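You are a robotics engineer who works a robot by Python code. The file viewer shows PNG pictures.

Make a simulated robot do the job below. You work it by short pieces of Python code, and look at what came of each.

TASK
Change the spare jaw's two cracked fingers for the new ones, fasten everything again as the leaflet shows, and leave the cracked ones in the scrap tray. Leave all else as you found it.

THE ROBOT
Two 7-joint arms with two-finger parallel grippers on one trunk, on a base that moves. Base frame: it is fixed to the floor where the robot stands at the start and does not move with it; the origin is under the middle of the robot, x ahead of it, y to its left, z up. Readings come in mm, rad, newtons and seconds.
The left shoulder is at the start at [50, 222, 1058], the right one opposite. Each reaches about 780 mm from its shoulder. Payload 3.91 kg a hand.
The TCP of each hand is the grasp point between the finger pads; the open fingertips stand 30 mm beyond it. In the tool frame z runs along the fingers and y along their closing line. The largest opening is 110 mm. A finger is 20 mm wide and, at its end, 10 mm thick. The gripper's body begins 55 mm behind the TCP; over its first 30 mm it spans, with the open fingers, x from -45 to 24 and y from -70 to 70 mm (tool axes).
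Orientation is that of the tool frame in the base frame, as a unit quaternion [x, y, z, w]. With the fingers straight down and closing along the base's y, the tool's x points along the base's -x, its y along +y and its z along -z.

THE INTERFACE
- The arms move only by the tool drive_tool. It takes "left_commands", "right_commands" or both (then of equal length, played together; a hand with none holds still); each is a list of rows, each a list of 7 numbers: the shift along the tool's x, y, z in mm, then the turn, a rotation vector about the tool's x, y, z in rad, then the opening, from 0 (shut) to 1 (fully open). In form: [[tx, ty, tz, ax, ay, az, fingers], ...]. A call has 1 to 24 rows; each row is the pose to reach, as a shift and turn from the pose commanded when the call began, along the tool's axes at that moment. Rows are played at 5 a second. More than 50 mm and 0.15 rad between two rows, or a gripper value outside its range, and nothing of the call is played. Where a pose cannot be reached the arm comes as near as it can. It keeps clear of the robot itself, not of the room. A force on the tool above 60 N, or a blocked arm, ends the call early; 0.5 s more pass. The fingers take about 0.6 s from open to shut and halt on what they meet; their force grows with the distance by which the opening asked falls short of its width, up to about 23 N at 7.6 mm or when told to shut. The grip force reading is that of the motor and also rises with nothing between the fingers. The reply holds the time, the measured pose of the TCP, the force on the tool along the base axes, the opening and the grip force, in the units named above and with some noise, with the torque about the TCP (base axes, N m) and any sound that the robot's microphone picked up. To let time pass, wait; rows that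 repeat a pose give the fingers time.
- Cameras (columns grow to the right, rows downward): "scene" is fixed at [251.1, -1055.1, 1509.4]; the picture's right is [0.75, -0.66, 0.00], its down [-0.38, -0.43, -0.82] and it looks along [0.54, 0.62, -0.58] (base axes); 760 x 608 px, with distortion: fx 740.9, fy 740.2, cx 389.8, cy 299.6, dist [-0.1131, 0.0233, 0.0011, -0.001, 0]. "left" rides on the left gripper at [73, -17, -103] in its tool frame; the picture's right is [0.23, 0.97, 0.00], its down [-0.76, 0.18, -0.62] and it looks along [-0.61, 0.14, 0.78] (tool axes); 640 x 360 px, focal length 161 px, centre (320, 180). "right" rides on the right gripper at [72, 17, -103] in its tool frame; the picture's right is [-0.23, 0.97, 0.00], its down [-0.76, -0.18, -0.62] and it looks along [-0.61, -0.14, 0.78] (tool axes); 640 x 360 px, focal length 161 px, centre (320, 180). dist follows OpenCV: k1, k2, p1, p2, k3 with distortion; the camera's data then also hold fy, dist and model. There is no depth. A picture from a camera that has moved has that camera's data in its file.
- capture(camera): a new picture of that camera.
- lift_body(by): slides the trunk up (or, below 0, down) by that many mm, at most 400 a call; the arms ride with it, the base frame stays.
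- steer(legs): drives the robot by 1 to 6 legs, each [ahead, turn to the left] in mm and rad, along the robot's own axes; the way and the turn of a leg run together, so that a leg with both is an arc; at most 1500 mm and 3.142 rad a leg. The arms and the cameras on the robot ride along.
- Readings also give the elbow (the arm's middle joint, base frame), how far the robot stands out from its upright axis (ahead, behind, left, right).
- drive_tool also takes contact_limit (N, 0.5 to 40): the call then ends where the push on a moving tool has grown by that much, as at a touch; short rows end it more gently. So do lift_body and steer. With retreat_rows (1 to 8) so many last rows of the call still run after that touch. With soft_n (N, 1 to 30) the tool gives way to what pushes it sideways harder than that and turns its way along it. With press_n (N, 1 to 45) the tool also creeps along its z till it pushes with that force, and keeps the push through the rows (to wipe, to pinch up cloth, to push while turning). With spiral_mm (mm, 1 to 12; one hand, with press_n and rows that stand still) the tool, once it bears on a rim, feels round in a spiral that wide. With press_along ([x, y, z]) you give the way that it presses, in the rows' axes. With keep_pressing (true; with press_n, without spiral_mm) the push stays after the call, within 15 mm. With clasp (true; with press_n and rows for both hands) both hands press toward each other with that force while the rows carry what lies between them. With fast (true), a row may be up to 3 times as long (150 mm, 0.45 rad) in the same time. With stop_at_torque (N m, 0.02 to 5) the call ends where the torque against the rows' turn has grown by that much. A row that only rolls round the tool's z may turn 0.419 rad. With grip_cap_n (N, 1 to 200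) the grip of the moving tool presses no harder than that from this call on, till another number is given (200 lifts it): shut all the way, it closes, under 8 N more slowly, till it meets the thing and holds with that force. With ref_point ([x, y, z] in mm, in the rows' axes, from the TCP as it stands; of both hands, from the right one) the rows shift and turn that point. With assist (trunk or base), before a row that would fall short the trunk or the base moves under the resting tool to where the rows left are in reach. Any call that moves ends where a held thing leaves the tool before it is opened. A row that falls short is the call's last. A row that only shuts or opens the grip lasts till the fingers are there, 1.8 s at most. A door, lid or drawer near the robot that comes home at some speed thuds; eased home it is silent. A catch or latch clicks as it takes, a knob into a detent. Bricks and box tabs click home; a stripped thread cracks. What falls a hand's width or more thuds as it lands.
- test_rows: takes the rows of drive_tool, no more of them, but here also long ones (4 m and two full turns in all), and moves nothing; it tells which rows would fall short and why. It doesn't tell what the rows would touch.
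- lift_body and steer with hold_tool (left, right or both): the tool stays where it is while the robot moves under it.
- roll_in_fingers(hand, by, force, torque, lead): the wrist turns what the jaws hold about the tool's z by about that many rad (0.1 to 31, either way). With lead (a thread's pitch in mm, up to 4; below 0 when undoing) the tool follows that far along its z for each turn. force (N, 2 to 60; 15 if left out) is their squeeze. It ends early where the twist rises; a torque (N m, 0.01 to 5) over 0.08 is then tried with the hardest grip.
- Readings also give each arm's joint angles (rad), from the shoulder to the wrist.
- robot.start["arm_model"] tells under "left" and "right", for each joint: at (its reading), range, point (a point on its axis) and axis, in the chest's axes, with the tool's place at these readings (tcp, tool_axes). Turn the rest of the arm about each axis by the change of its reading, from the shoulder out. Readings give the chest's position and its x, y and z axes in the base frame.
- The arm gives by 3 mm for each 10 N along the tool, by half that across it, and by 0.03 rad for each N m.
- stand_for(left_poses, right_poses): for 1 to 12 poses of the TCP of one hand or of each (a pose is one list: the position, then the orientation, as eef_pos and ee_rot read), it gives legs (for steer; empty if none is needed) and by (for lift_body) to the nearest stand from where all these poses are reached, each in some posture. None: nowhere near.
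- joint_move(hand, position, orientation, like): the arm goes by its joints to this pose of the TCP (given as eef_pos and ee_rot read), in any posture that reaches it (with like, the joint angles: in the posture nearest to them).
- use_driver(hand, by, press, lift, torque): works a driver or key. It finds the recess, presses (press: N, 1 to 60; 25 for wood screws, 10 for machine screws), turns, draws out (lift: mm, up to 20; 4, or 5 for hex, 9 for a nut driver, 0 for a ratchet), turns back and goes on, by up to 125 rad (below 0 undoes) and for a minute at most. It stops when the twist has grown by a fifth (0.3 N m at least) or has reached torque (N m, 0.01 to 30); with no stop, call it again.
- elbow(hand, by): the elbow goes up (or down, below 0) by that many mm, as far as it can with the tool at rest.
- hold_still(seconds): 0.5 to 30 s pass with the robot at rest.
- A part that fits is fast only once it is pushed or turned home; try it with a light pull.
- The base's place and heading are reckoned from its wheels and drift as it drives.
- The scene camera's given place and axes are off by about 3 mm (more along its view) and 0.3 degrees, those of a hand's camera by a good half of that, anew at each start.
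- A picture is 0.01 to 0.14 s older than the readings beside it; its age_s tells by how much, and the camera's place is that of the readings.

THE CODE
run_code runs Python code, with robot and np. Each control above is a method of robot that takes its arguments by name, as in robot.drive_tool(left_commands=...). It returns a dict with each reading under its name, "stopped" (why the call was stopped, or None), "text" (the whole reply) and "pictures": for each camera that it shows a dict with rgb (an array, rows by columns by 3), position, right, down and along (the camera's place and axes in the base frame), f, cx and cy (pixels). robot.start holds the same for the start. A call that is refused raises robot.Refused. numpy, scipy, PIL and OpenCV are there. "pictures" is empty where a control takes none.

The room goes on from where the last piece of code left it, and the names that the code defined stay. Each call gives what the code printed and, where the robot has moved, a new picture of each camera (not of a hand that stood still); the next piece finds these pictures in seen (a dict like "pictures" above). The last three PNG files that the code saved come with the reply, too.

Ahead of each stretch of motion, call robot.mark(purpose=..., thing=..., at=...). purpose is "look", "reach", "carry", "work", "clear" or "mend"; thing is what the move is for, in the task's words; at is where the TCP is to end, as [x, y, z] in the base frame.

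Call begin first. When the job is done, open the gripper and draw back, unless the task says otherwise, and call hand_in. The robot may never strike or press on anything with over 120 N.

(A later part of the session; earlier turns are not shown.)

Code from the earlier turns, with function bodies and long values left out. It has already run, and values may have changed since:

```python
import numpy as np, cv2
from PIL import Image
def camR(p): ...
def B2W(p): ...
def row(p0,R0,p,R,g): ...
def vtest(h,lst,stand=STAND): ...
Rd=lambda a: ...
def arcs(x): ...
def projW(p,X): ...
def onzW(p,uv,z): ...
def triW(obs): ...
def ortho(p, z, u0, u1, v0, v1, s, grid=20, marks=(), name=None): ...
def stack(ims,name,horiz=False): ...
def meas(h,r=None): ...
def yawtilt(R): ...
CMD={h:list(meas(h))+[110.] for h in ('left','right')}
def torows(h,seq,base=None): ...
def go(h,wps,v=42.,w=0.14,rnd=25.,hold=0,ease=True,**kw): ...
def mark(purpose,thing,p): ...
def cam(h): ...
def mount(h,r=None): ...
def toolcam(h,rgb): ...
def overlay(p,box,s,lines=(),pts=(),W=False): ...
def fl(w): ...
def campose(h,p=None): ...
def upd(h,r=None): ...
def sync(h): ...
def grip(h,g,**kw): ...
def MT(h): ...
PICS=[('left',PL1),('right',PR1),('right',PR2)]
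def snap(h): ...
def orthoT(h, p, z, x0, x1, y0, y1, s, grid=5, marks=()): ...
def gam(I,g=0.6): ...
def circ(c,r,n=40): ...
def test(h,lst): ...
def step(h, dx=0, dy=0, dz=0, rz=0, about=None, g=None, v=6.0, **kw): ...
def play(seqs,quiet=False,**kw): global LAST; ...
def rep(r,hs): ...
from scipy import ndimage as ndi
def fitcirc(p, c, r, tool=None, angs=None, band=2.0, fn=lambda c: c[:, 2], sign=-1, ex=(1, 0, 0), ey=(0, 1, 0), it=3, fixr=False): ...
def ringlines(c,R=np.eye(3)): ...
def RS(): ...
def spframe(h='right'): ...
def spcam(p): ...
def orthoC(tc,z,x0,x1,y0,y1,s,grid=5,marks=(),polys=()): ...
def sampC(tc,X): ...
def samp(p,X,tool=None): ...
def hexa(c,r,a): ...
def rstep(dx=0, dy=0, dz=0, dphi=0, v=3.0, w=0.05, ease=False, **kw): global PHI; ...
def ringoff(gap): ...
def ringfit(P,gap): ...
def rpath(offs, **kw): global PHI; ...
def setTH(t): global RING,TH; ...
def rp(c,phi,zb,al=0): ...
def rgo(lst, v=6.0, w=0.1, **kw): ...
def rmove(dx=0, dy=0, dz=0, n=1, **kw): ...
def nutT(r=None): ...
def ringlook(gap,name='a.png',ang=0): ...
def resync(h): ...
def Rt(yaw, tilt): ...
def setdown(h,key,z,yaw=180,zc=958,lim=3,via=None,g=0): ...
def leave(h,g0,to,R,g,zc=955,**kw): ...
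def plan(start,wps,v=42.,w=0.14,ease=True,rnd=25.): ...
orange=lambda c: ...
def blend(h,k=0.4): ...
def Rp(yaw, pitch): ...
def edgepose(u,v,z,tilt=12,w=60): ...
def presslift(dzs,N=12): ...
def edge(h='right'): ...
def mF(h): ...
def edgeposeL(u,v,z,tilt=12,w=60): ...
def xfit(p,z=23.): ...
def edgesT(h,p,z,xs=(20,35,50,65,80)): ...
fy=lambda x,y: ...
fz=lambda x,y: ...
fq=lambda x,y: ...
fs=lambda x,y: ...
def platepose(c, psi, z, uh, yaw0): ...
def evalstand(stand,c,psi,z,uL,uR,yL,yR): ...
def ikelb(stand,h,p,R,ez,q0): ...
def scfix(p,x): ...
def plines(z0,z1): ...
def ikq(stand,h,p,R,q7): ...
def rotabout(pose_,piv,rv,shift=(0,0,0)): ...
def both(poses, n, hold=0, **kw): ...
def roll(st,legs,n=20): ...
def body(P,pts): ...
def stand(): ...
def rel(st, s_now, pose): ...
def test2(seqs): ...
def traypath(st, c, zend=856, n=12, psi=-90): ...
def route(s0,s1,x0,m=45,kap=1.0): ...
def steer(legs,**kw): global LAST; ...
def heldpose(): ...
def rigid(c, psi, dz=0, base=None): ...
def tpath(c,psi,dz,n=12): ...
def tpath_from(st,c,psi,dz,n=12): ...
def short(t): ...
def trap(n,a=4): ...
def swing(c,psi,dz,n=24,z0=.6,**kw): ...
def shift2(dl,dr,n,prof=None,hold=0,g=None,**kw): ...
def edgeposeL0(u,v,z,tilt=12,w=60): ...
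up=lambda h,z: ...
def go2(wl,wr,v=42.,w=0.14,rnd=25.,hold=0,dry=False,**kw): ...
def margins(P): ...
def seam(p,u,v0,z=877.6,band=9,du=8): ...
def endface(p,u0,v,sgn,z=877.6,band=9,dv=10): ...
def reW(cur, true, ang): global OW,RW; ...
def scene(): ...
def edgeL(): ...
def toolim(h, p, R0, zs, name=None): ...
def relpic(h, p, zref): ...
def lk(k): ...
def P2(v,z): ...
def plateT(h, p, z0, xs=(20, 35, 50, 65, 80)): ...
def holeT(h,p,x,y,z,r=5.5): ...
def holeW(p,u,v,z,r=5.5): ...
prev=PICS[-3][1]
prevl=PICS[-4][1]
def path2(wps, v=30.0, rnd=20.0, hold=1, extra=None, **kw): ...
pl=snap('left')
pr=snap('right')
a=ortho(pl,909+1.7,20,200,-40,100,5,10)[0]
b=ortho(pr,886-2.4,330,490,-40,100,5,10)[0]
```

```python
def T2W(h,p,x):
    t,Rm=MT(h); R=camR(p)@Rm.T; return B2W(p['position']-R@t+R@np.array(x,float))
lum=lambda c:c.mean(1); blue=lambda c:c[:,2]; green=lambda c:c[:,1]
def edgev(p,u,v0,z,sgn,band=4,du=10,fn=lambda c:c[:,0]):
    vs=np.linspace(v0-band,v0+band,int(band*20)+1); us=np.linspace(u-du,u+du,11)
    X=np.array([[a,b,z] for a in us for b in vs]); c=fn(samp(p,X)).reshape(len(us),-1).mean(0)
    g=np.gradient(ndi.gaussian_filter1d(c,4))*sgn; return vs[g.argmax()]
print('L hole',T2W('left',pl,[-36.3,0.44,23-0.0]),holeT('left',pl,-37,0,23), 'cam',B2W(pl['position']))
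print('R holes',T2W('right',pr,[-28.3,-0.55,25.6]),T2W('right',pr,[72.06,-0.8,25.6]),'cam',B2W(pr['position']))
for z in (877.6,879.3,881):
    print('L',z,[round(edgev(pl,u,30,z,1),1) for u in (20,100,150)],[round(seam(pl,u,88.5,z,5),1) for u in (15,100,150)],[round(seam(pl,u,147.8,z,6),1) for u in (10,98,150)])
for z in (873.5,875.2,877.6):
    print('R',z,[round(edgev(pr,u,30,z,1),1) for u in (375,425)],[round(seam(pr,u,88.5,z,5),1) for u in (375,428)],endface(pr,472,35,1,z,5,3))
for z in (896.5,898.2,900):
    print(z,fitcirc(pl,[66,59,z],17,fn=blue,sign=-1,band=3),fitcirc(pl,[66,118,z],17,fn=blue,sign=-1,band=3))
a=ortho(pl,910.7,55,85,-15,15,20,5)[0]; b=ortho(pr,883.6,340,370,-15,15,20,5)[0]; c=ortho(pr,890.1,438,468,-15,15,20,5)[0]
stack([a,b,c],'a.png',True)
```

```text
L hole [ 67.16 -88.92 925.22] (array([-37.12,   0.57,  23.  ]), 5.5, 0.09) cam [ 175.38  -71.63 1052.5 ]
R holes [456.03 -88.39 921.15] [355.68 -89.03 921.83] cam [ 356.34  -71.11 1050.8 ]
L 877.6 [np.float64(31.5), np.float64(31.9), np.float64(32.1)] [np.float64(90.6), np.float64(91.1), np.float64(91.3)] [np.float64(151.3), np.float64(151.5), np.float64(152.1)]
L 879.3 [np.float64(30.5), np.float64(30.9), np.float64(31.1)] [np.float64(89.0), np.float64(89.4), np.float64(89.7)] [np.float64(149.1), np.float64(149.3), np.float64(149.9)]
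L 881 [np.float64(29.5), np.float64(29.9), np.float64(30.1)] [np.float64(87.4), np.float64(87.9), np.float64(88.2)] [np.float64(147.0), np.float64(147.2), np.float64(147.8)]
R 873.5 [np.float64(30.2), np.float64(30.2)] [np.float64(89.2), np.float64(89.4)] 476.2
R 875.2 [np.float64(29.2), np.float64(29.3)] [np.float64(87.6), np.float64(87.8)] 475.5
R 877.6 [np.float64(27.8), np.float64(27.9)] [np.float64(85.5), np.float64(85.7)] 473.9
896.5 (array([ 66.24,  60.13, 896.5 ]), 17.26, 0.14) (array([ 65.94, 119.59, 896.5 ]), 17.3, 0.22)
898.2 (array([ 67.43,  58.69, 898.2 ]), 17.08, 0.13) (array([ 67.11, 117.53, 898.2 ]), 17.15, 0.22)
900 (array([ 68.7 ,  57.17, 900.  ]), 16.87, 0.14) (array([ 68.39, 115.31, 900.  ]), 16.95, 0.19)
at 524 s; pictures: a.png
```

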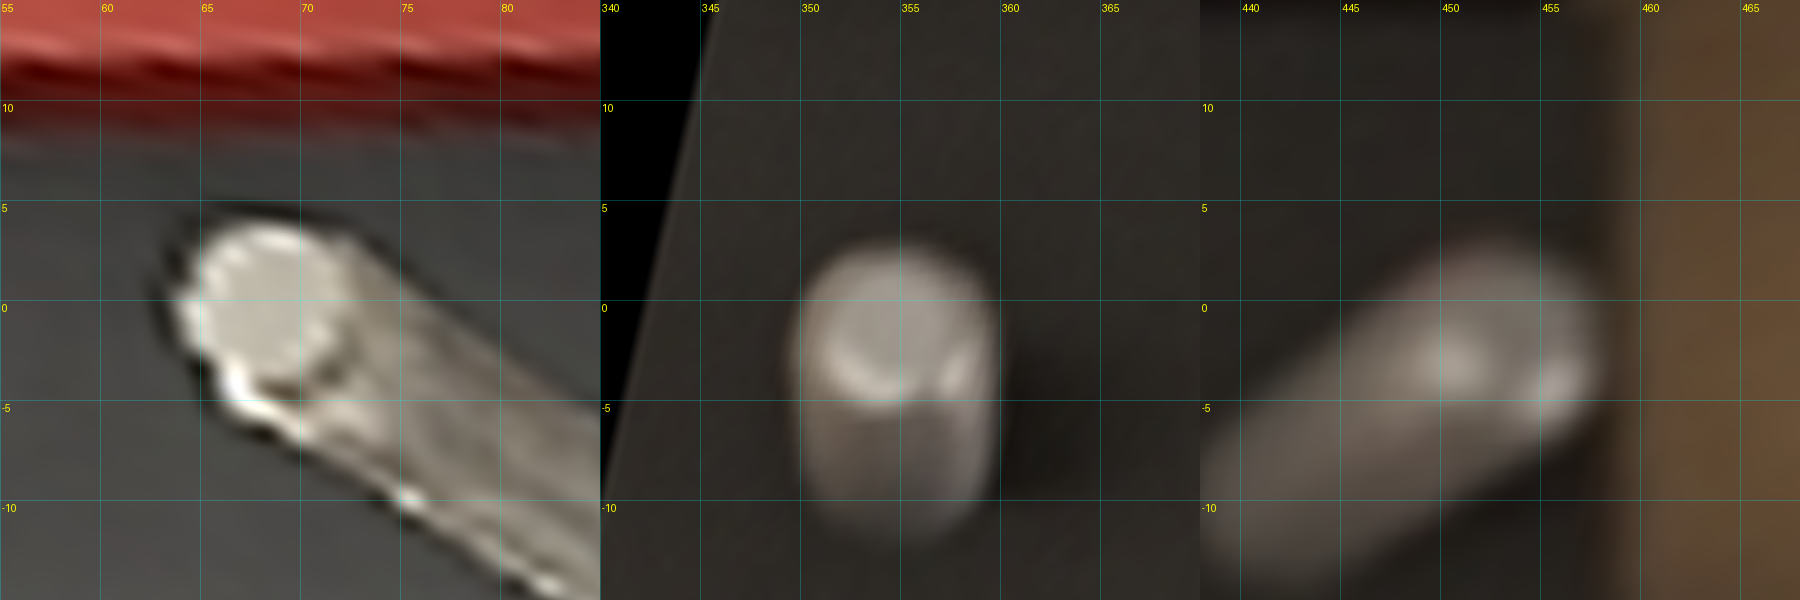

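```python
REF1=dict(pl=pl,pr=pr)
def refs(pl,pr,v0,show=True):
    hl=holeT('left',pl,-37,0,23)[0]; a=holeT('right',pr,72,0,25.6)[0]; b=holeT('right',pr,-28,0,25.6)[0]
    print('holes',T2W('left',pl,hl).round(2),T2W('right',pr,a).round(2),T2W('right',pr,b).round(2))
    print('cams',B2W(pl['position']),B2W(pr['position']))
r=shift2([0,88.6,-3],[0,87.8,-3],7,hold=2)
pl=snap('left'); pr=snap('right'); refs(pl,pr,0)
for z in (877.6,879.3,881): print('L',z,[round(seam(pl,u,88.5,z,5),1) for u in (100,150)],[round(seam(pl,u,147.8,z,6),1) for u in (98,150)])
for z in (873.5,875.2,877.6): print('R',z,[round(seam(pr,u,88.5,z,5),1) for u in (375,428)],[round(seam(pr,u,147.8,z,5),1) for u in (375,428)])
for z in (896.5,898.2,900): print(z,fitcirc(pl,[66,118,z],17,fn=blue,sign=-1,band=3))
for p in (REF1['pl'],pl):
    print([fitcirc(p,[122.5,v,895.3],15,fn=green,sign=-1,band=3) for v in (60.6,118.4)])
for p in (REF1['pr'],pr):
    print([fitcirc(p,[u,v,895],10.7,fn=green,sign=-1,band=3) for u,v in ((402,59),(401,118),(455,118))])
a=ortho(pl,895.3,20,180,-40,140,5,10)[0]; b=ortho(pr,883.6,330,490,-40,140,5,10)[0]
stack([a,b],'a.png',True)
```

```text
left: p[103.02   0.41 947.13] yt[89.93 -0.03 -0.06] F[ -1.6   0.5 -11.3] T[ 0.02  0.05 -0.04] w57.9 g22.6 | cmd[103.3  -1.4 948.7]
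right: p[427.89   0.15 945.03] yt[270.04  -0.14  -0.08] F[ 2.8 -0.2 -6.8] T[-0.02  0.02 -0.01] w57.9 g22.9 | cmd[428.7  -1.6 946.2]
  t 525.7  ['stops so far: 2']
holes [ 66.19  -0.24 923.98] [356.43  -0.09 919.92] [456.55   0.26 919.69]
cams [ 175.56   16.83 1050.9 ] [ 356.58   17.8  1048.9 ]
L 877.6 [np.float64(89.3), np.float64(89.6)] [np.float64(149.4), np.float64(150.8)]
L 879.3 [np.float64(88.6), np.float64(88.9)] [np.float64(148.1), np.float64(149.5)]
L 881 [np.float64(87.9), np.float64(88.2)] [np.float64(146.8), np.float64(148.3)]
R 873.5 [np.float64(89.6), np.float64(89.8)] [np.float64(150.2), np.float64(150.7)]
R 875.2 [np.float64(88.9), np.float64(89.1)] [np.float64(148.9), np.float64(149.5)]
R 877.6 [np.float64(87.9), np.float64(88.2)] [np.float64(147.1), np.float64(147.7)]
896.5 (array([ 66.6 , 118.16, 896.5 ]), 17.18, 0.09)
898.2 (array([ 67.81, 117.04, 898.2 ]), 16.99, 0.09)
900 (array([ 69.08, 115.88, 900.  ]), 16.81, 0.1)
[(array([123.  ,  57.67, 895.3 ]), 14.86, 0.12), (array([123.37, 117.04, 895.3 ]), 14.85, 0.09)]
[(array([123.62,  57.91, 895.3 ]), 14.63, 0.09), (array([124.1 , 117.12, 895.3 ]), 14.72, 0.01)]
[(array([402.06,  56.41, 895.  ]), 11.04, 0.09), (array([400.23, 115.05, 895.  ]), 11.02, 0.09), (array([452.99, 115.56, 895.  ]), 11.16, 0.1)]
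[(array([403.83,  58.58, 895.  ]), 11.08, 0.01), (array([401.91, 117.32, 895.  ]), 11.08, 0.1), (array([455.09, 117.94, 895.  ]), 11.13, 0.09)]
at 526 s; pictures: scene, right, left, a.png
```

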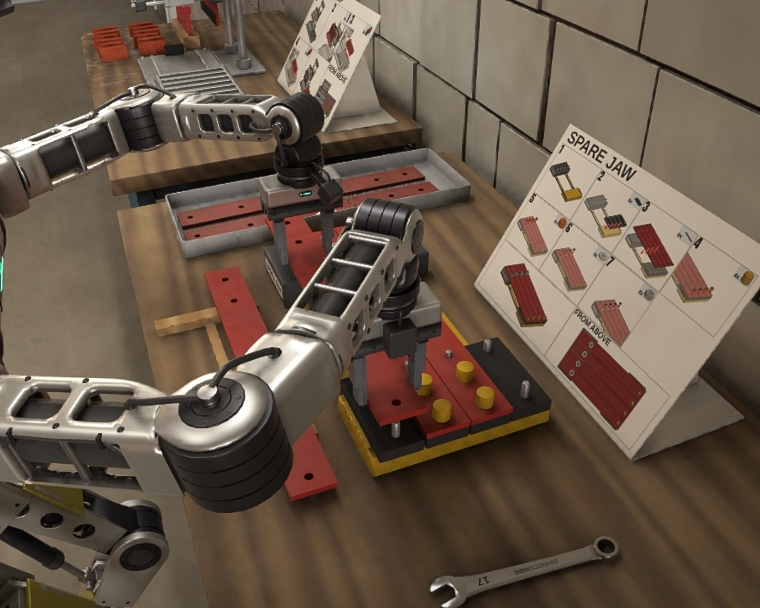

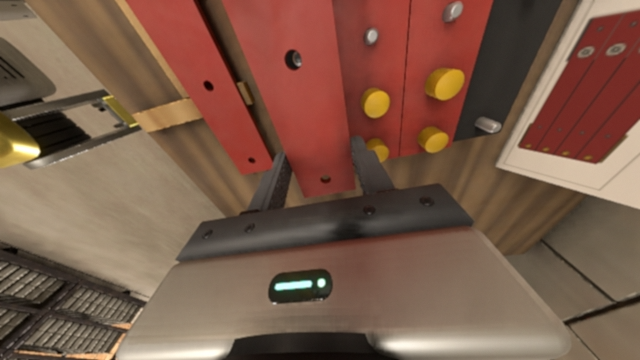

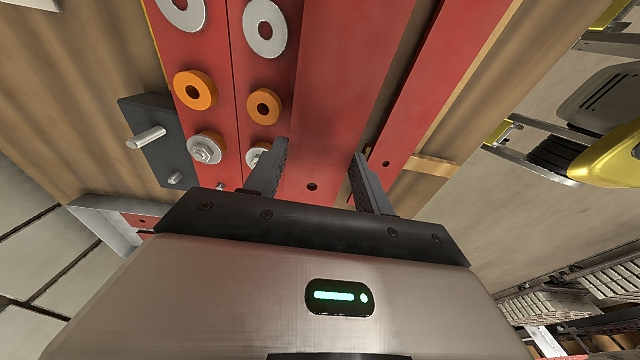

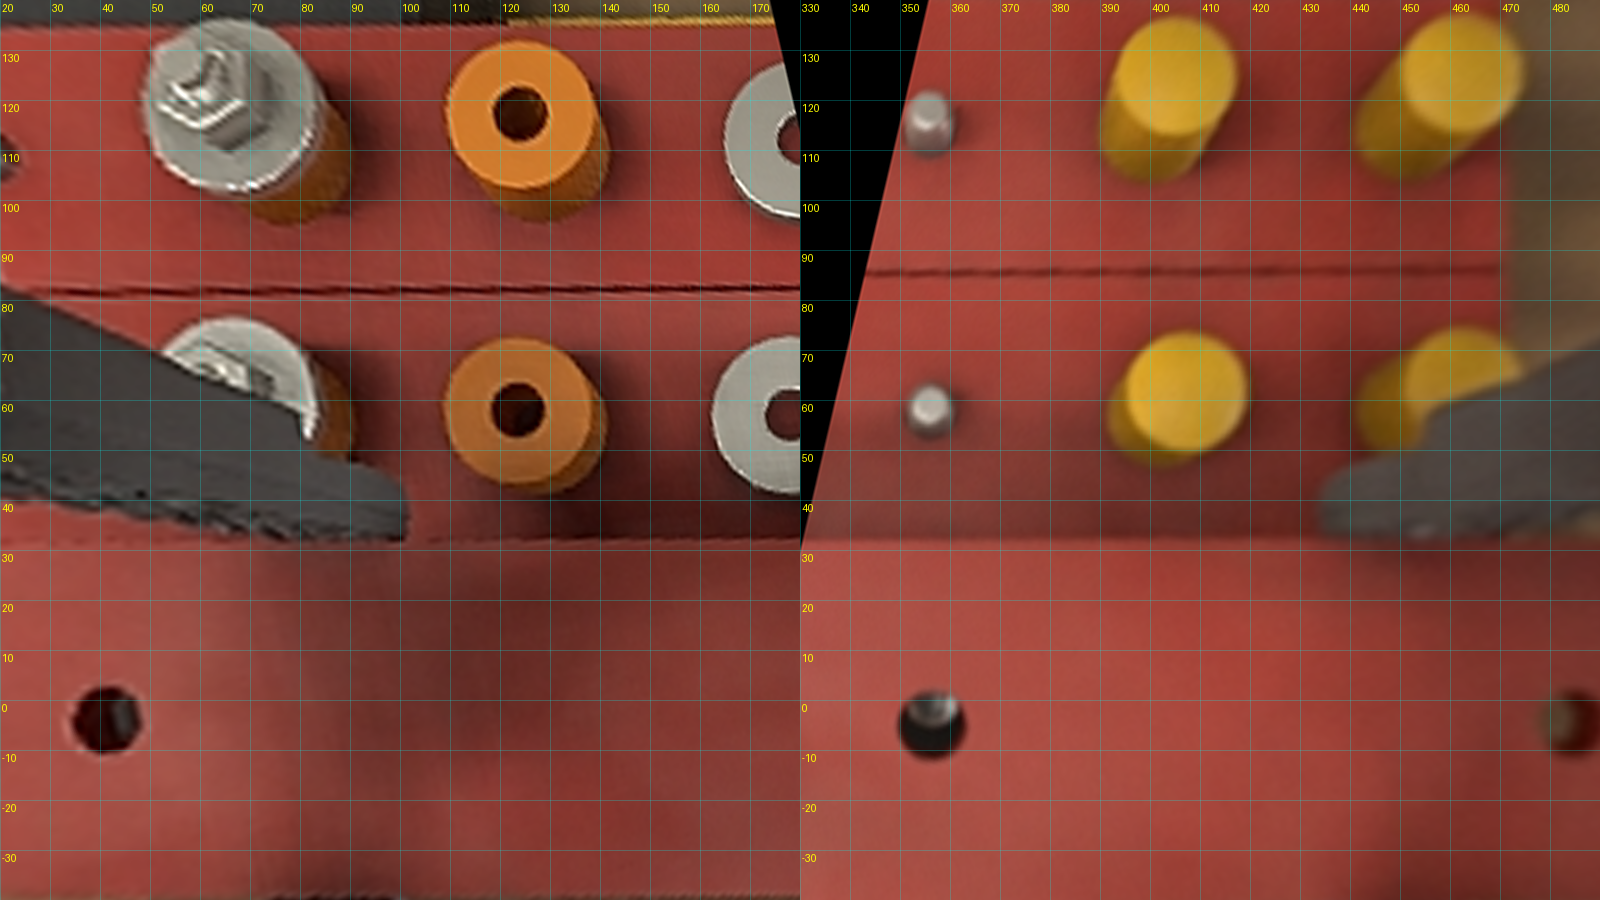

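```python
r=shift2([0.6,-0.7,-17],[0.6,-0.8,-15],9,prof=np.arange(1,10)/9,contact_limit=5)
pl=snap('left'); pr=snap('right'); print(mF('left'),mF('right'))
stack([Image.fromarray(pl['rgb'][150:215,270:355]).resize((850,650),Image.LANCZOS),Image.fromarray(pr['rgb'][25:90,250:335]).resize((850,650),Image.LANCZOS)],'a.png',True)
```

```text
left: p[102.73  -0.31 929.74] yt[89.88  0.18 -0.06] F[  2.2   0.6 -10.9] T[-0.02 -0.08 -0.02] w57.9 g22.9 | cmd[103.9  -2.1 931.7]
right: p[428.44   0.07 930.45] yt[270.07  -0.1   -0.08] F[-3.  -0.3 -7.9] T[ 0.01 -0.03  0.01] w57.9 g23.2 | cmd[429.3  -2.4 931.2]
  t 527.9  ['stops so far: 2']
[  2.2   0.6 -10.9] [-3.  -0.3 -7.9]
at 528 s; pictures: scene, right, left, a.png
```

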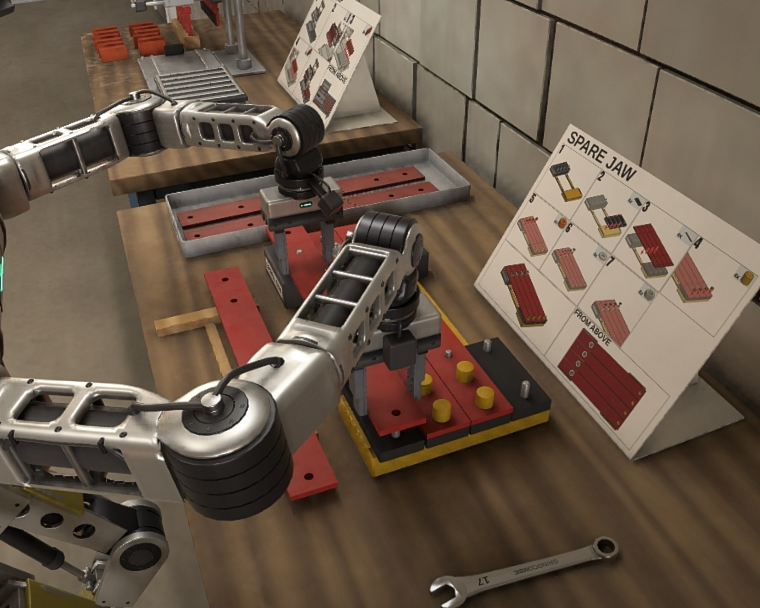

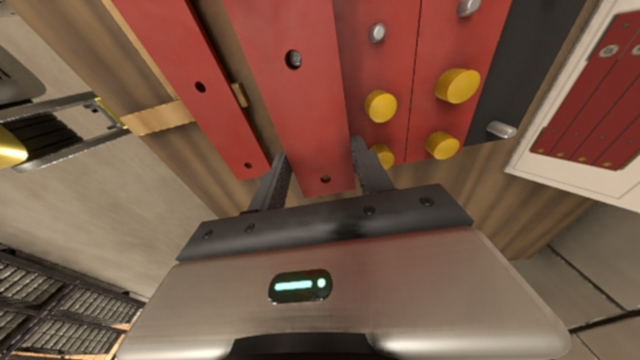

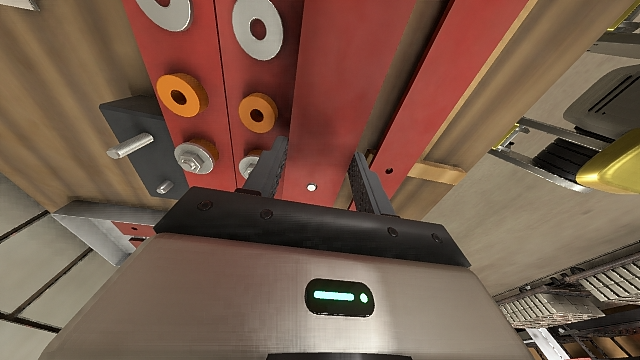

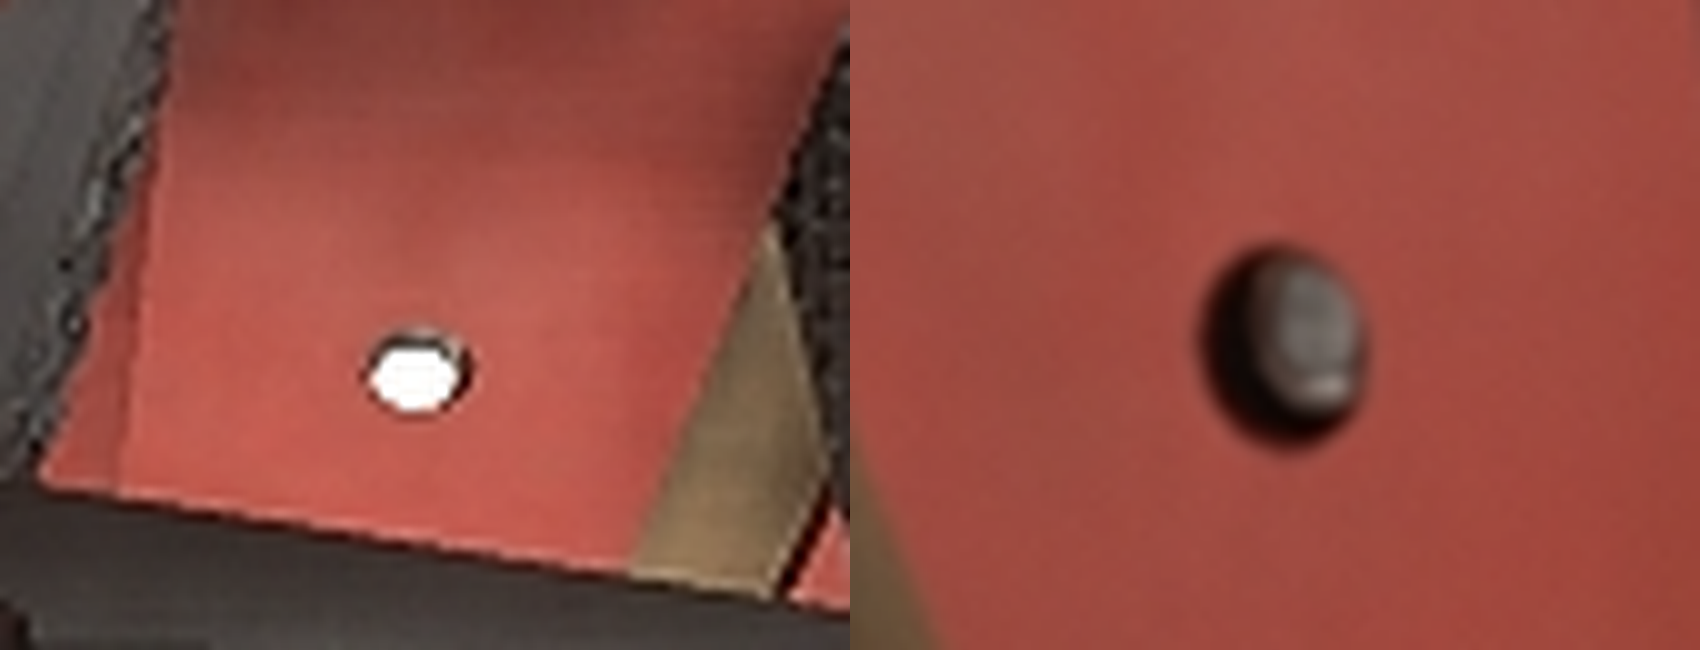

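```python
a=holeT('right',pr,72,0,25.6)[0]; hw=T2W('right',pr,a); print(hw,B2W(pr['position']))
print([round(seam(pr,u,88.5,875.2,5),1) for u in (375,428)])
A=ortho(pr,883.6,340,370,-15,15,20,5,marks=[(hw[0],hw[1],5.5)])[0]; B=ortho(pr,883.6,340,370,44,74,20,5)[0]
stack([A,B],'a.png',True)
```

```text
[356.66  -0.71 904.42] [ 356.78   16.92 1033.4 ]
[np.float64(88.5), np.float64(88.8)]
at 528 s; pictures: a.png
```

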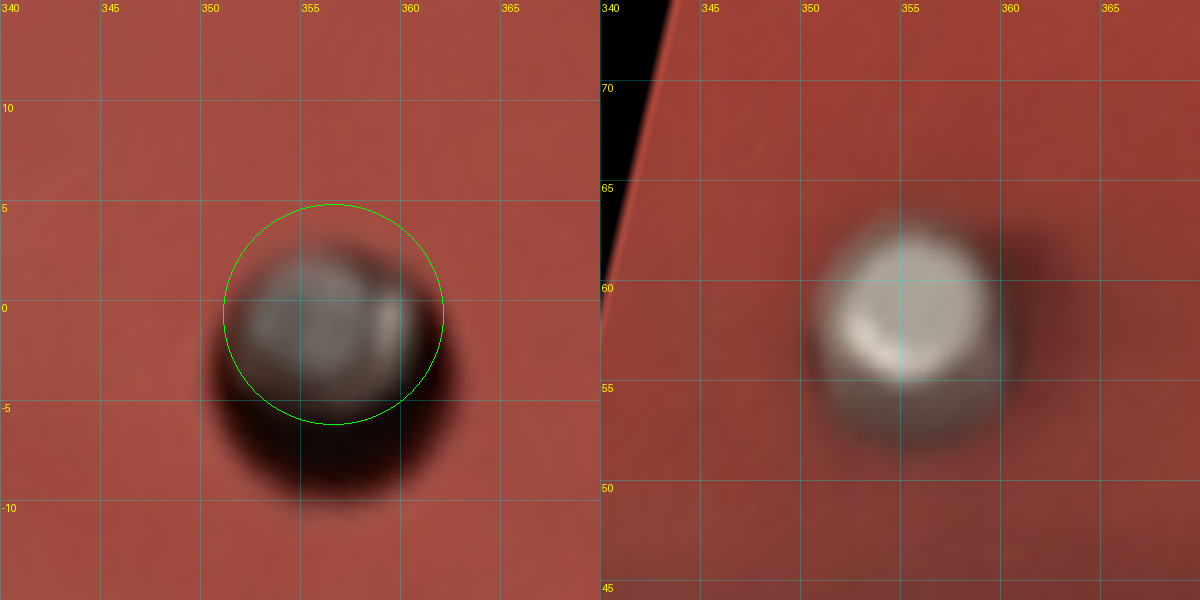

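```python
r=shift2([0,0,-24],[0,0,-24.5],12,prof=np.arange(1,13)/12,contact_limit=5)
pl=snap('left'); pr=snap('right'); print(mF('left'),mF('right'))
stack([Image.fromarray(pl['rgb'][100:220,220:400]).resize((900,600),Image.LANCZOS),Image.fromarray(pr['rgb'][30:210,230:440]).resize((840,720),Image.LANCZOS)],'a.png',True)
```

```text
left: p[102.51  -0.71 917.79] yt[89.93  0.05 -0.14] F[  0.3  -1.4 -12.4] T[ 0.02  0.02 -0.05] w57.9 g23.7 | cmd[103.9  -2.1 917.8]
right: p[428.63  -0.73 920.95] yt[270.07  -0.31   0.05] F[-0.8  0.4 -6.6] T[0.01 0.07 0.01] w57.9 g23.1 | cmd[429.3   -2.4  920.96]
  t 529.8 STOP: stopped in row 7 (right hand): the force on the tool changed by as much as was asked; the commanded pose now lies on the row's line, as far along as t ['stops so far: 2']
[  0.3  -1.4 -12.4] [-0.8  0.4 -6.6]
at 530 s; pictures: scene, right, left, a.png
```

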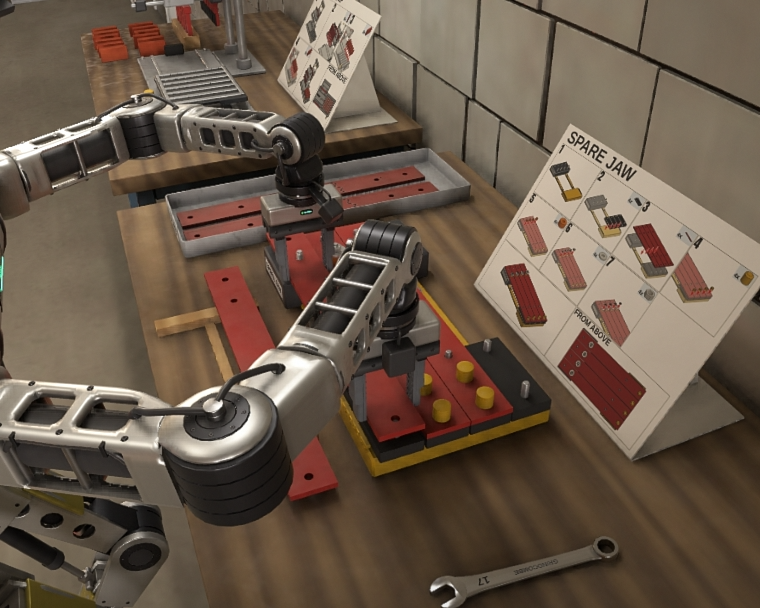

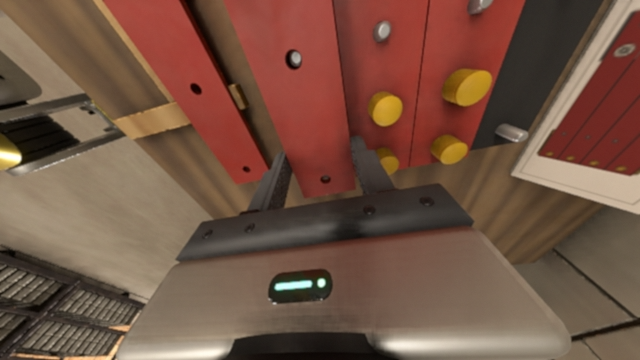

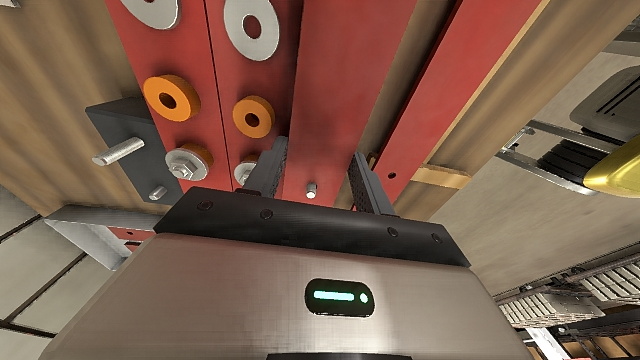

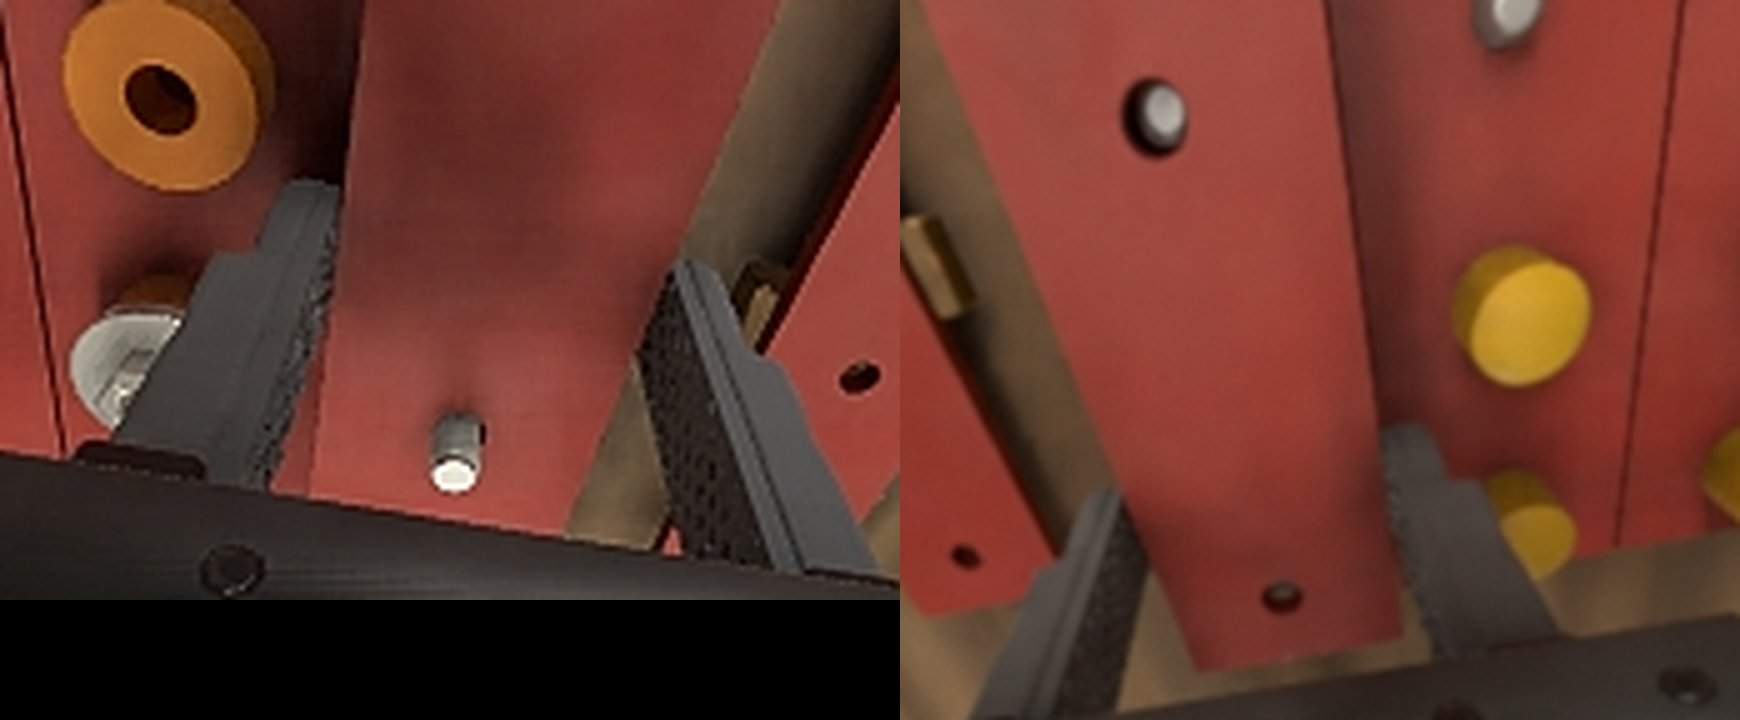

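```python
a=holeT('right',pr,72,0,25.6)[0]; hw=T2W('right',pr,a); b=holeT('right',pr,-28,0,25.6)[0]; hw2=T2W('right',pr,b); print(hw,hw2,B2W(pr['position']))
A=ortho(pr,883.6,340,370,-15,15,20,5,marks=[(hw[0],hw[1],5.5)])[0]; B=ortho(pr,888.6,440,470,-15,15,20,5,marks=[(hw2[0],hw2[1],5.5)])[0]; C=ortho(pr,883.6,340,370,44,74,20,5)[0]
stack([A,B,C],'a.png',True)
print([round(seam(pr,u,88.5,875.2,5),1) for u in (375,428)], plateT('right',pr,26,xs=(15,25,35,85,90)))
ps=scene(); Image.fromarray(ps['rgb'][380:480,330:450]).resize((1200,1000),Image.LANCZOS).save('b.png')
```

```text
[355.74  -1.51 895.69] [456.17  -1.77 895.14] [ 356.39   15.61 1024.7 ]
[np.float64(88.6), np.float64(88.9)] (np.float64(26.3), np.float64(-0.66), np.float64(-0.11), 5)
at 530 s; pictures: a.png, b.png
```

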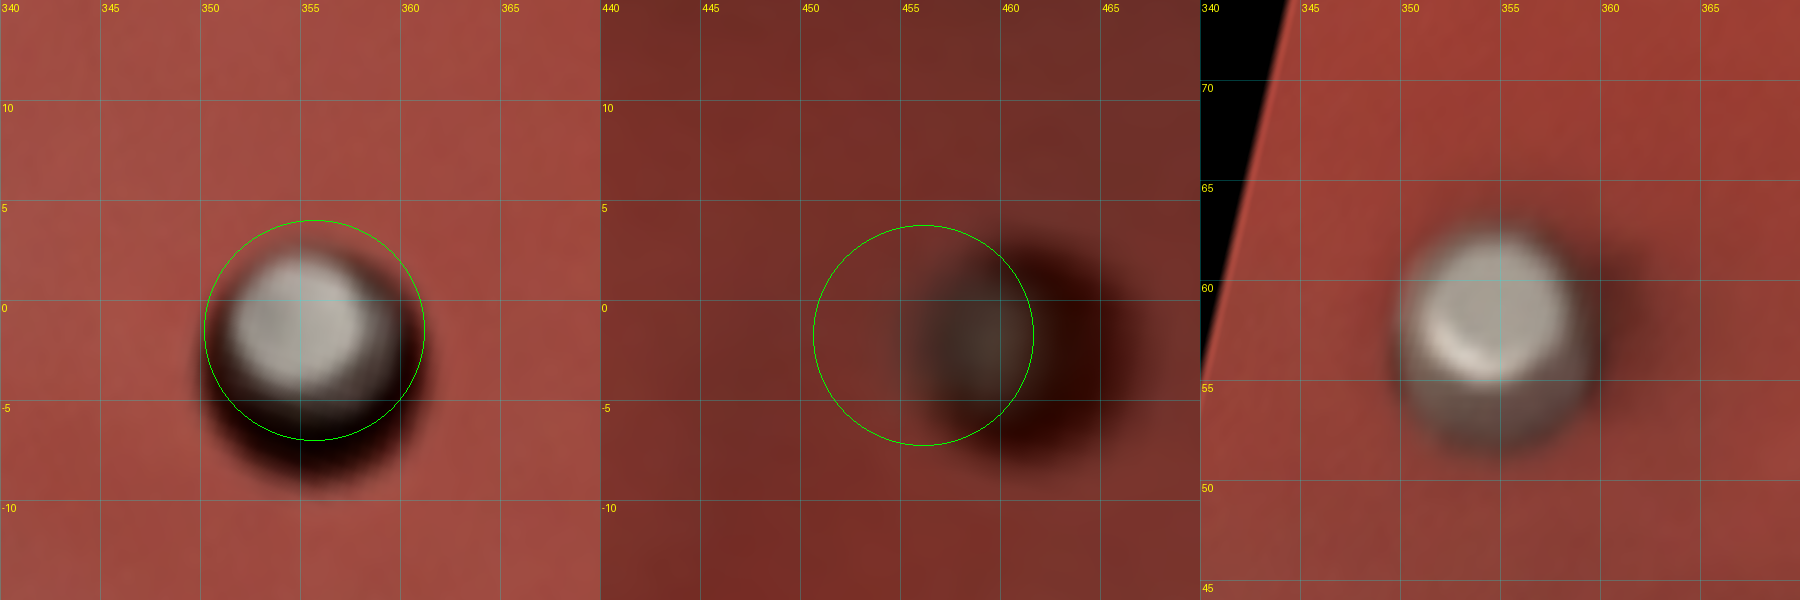

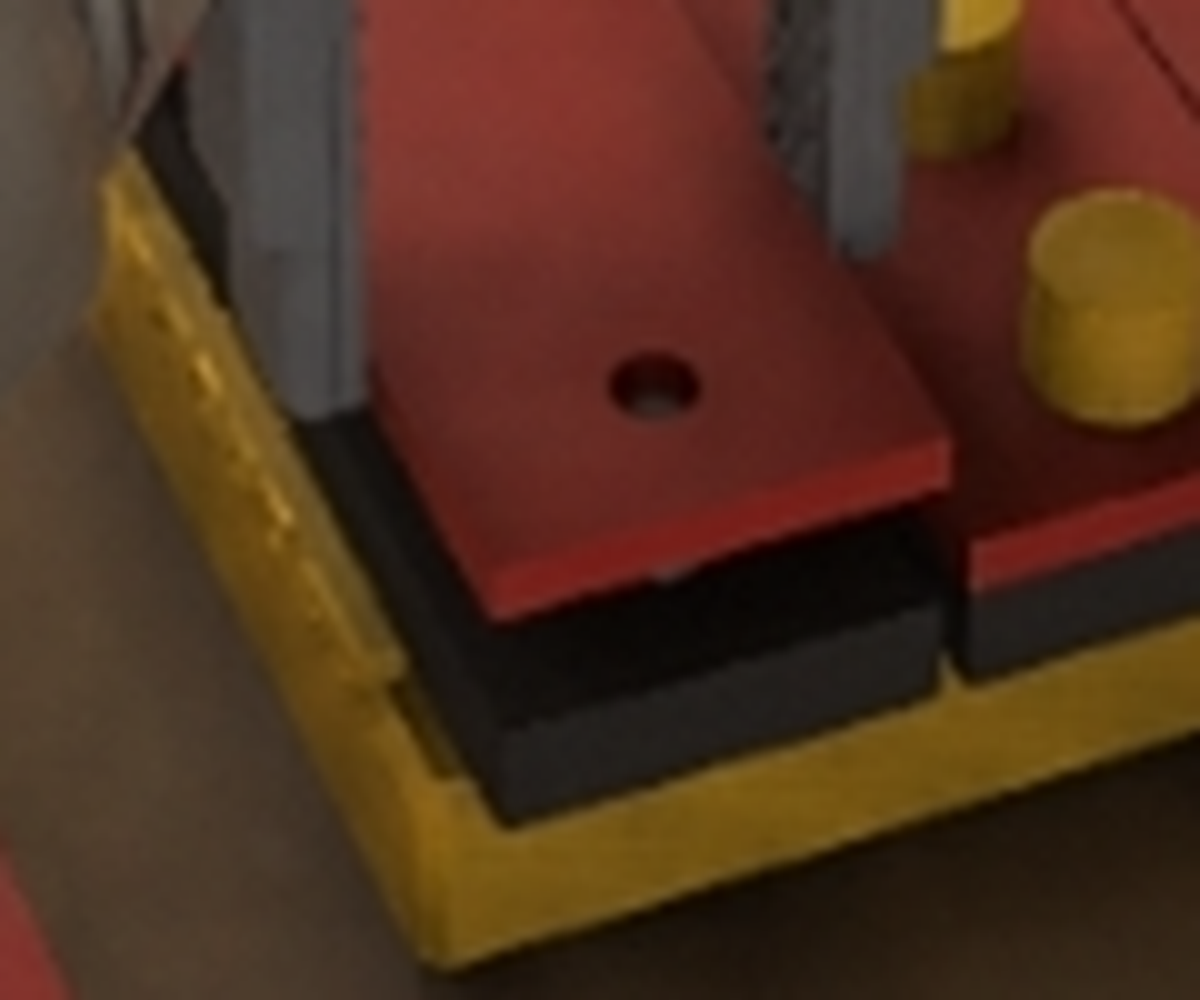

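```python
D={'left':np.array([-0.8,0,0]),'right':np.array([-0.8,0.6,0])}; Z={'left':-11.,'right':-14.5}
seq={h:[(CMD[h][0]+D[h]+[0,0,Z[h]*k],CMD[h][1],0) for k in [0.0]+list(np.arange(1,9)/8)] for h in CMD}
r=play(seq,contact_limit=6)
pl=snap('left'); pr=snap('right'); print(mF('left'),mF('right'))
stack([Image.fromarray(pl['rgb'][100:220,220:400]).resize((900,600),Image.LANCZOS),Image.fromarray(pr['rgb'][30:210,230:440]).resize((840,720),Image.LANCZOS)],'a.png',True)
```

```text
left: p[102.67  -1.33 908.35] yt[90.09 -0.    0.04] F[ -2.4   2.2 -12.5] T[0.08 0.03 0.02] w57.9 g22.5 | cmd[103.1  -2.1 906.8]
right: p[427.26  -1.6  907.38] yt[269.98  -0.09   0.11] F[ 3.  -0.6 -2.1] T[ 0.06  0.02 -0.01] w57.9 g23.1 | cmd[428.5   -1.8  906.46]
  t 531.9  ['stops so far: 2']
[ -2.4   2.2 -12.5] [ 3.  -0.6 -2.1]
at 532 s; pictures: scene, right, left, a.png
```

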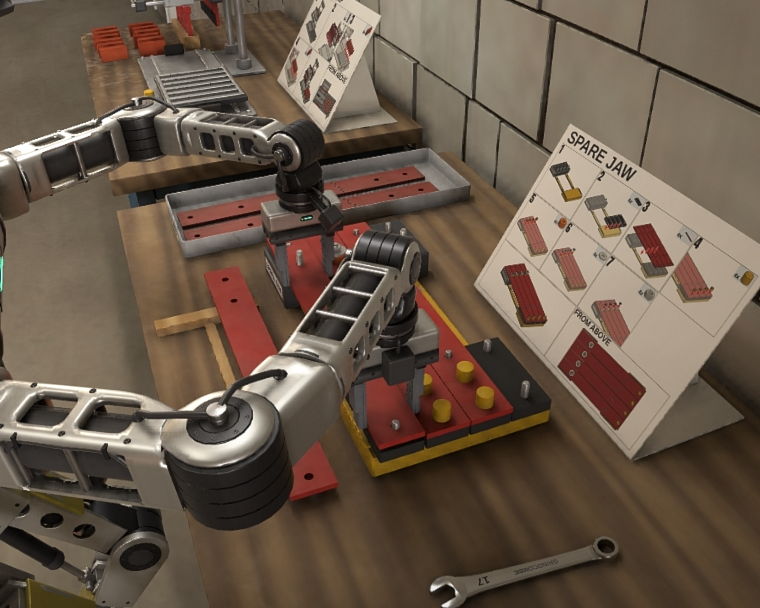

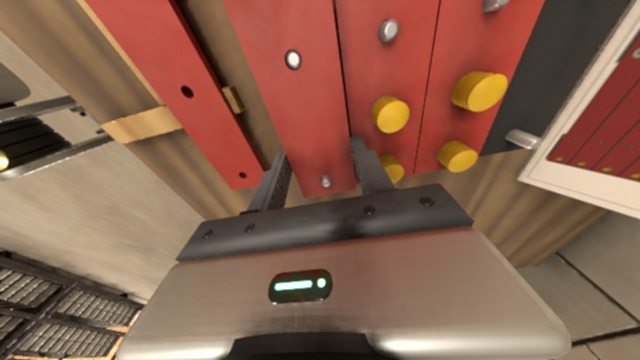

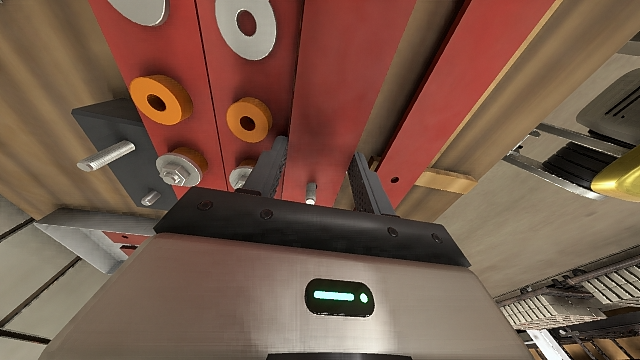

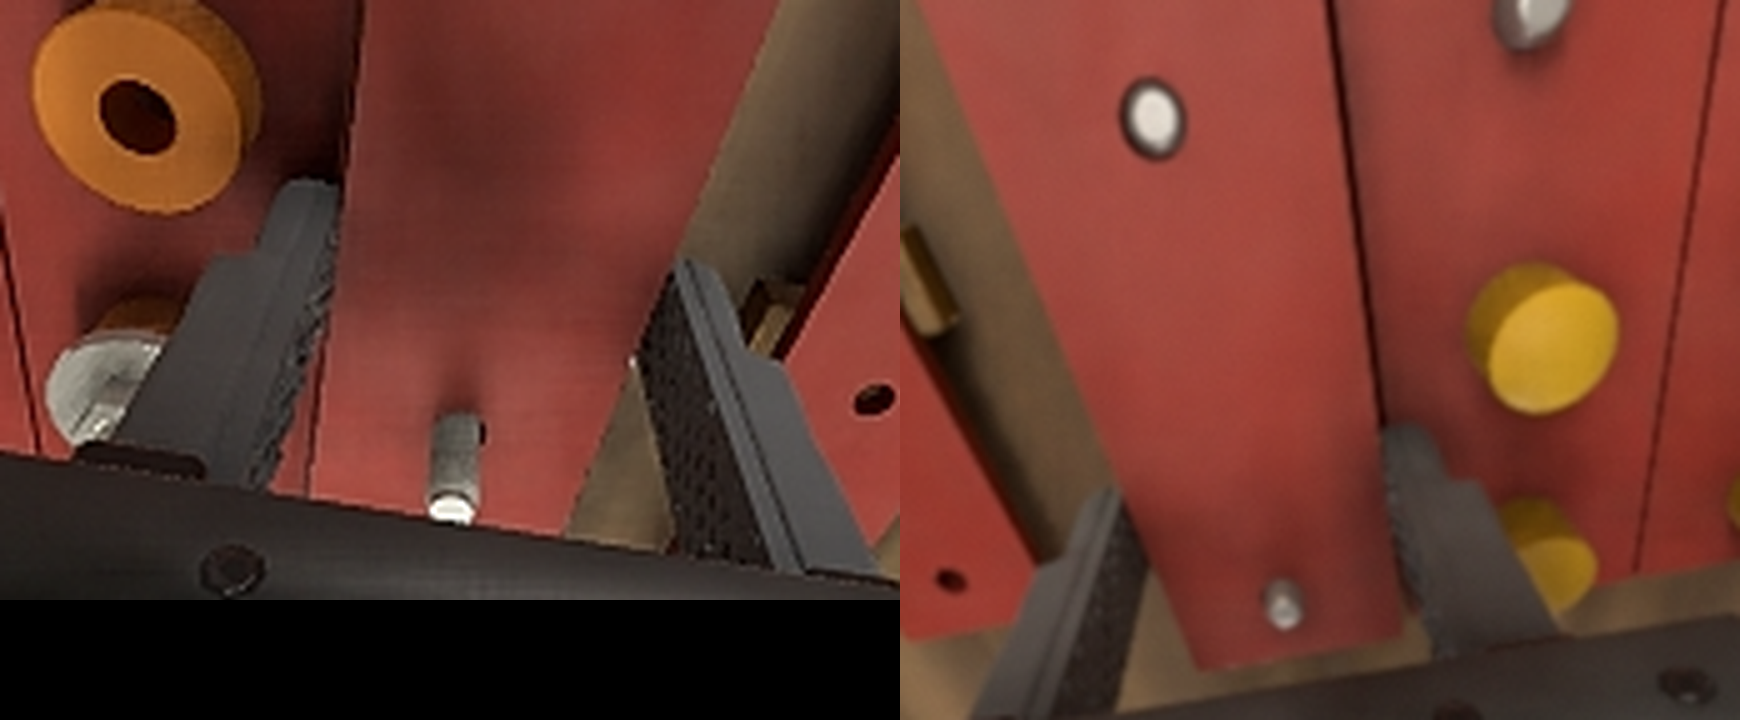

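```python
mark('clear','new finger',[103,0,925])
r=play({h:[(CMD[h][0]+[0,0,1.0],CMD[h][1],66)] for h in CMD})
pl=snap('left'); pr=snap('right'); print(plateT('left',pl,28,xs=(35,50,65,80)),plateT('right',pr,32,xs=(25,35,50,88,92)))
stack([Image.fromarray(pl['rgb'][100:220,220:400]).resize((900,600),Image.LANCZOS),Image.fromarray(pr['rgb'][30:210,230:440]).resize((840,720),Image.LANCZOS)],'a.png',True)
ps=scene(); Image.fromarray(ps['rgb'][380:480,330:450]).resize((960,800),Image.LANCZOS).save('b.png')
```

```text
left: p[103.36  -0.69 910.79] yt[89.94  0.16  0.07] F[-0.3  0.1 -0.7] T[ 0.01 -0.01  0.03] w66.0 g0.0 | cmd[103.1  -2.1 907.8]
right: p[427.21  -1.95 907.88] yt[270.06  -0.01   0.07] F[0.2 0.2 0. ] T[ 0.02 -0.02 -0.03] w65.9 g0.1 | cmd[428.5   -1.8  907.46]
  t 532.9  ['stops so far: 2']
(np.float64(33.0), np.float64(-1.06), np.float64(0.22), 3) (np.float64(27.2), np.float64(1.67), np.float64(0.1), 5)
at 533 s; pictures: scene, right, left, a.png, b.png
```

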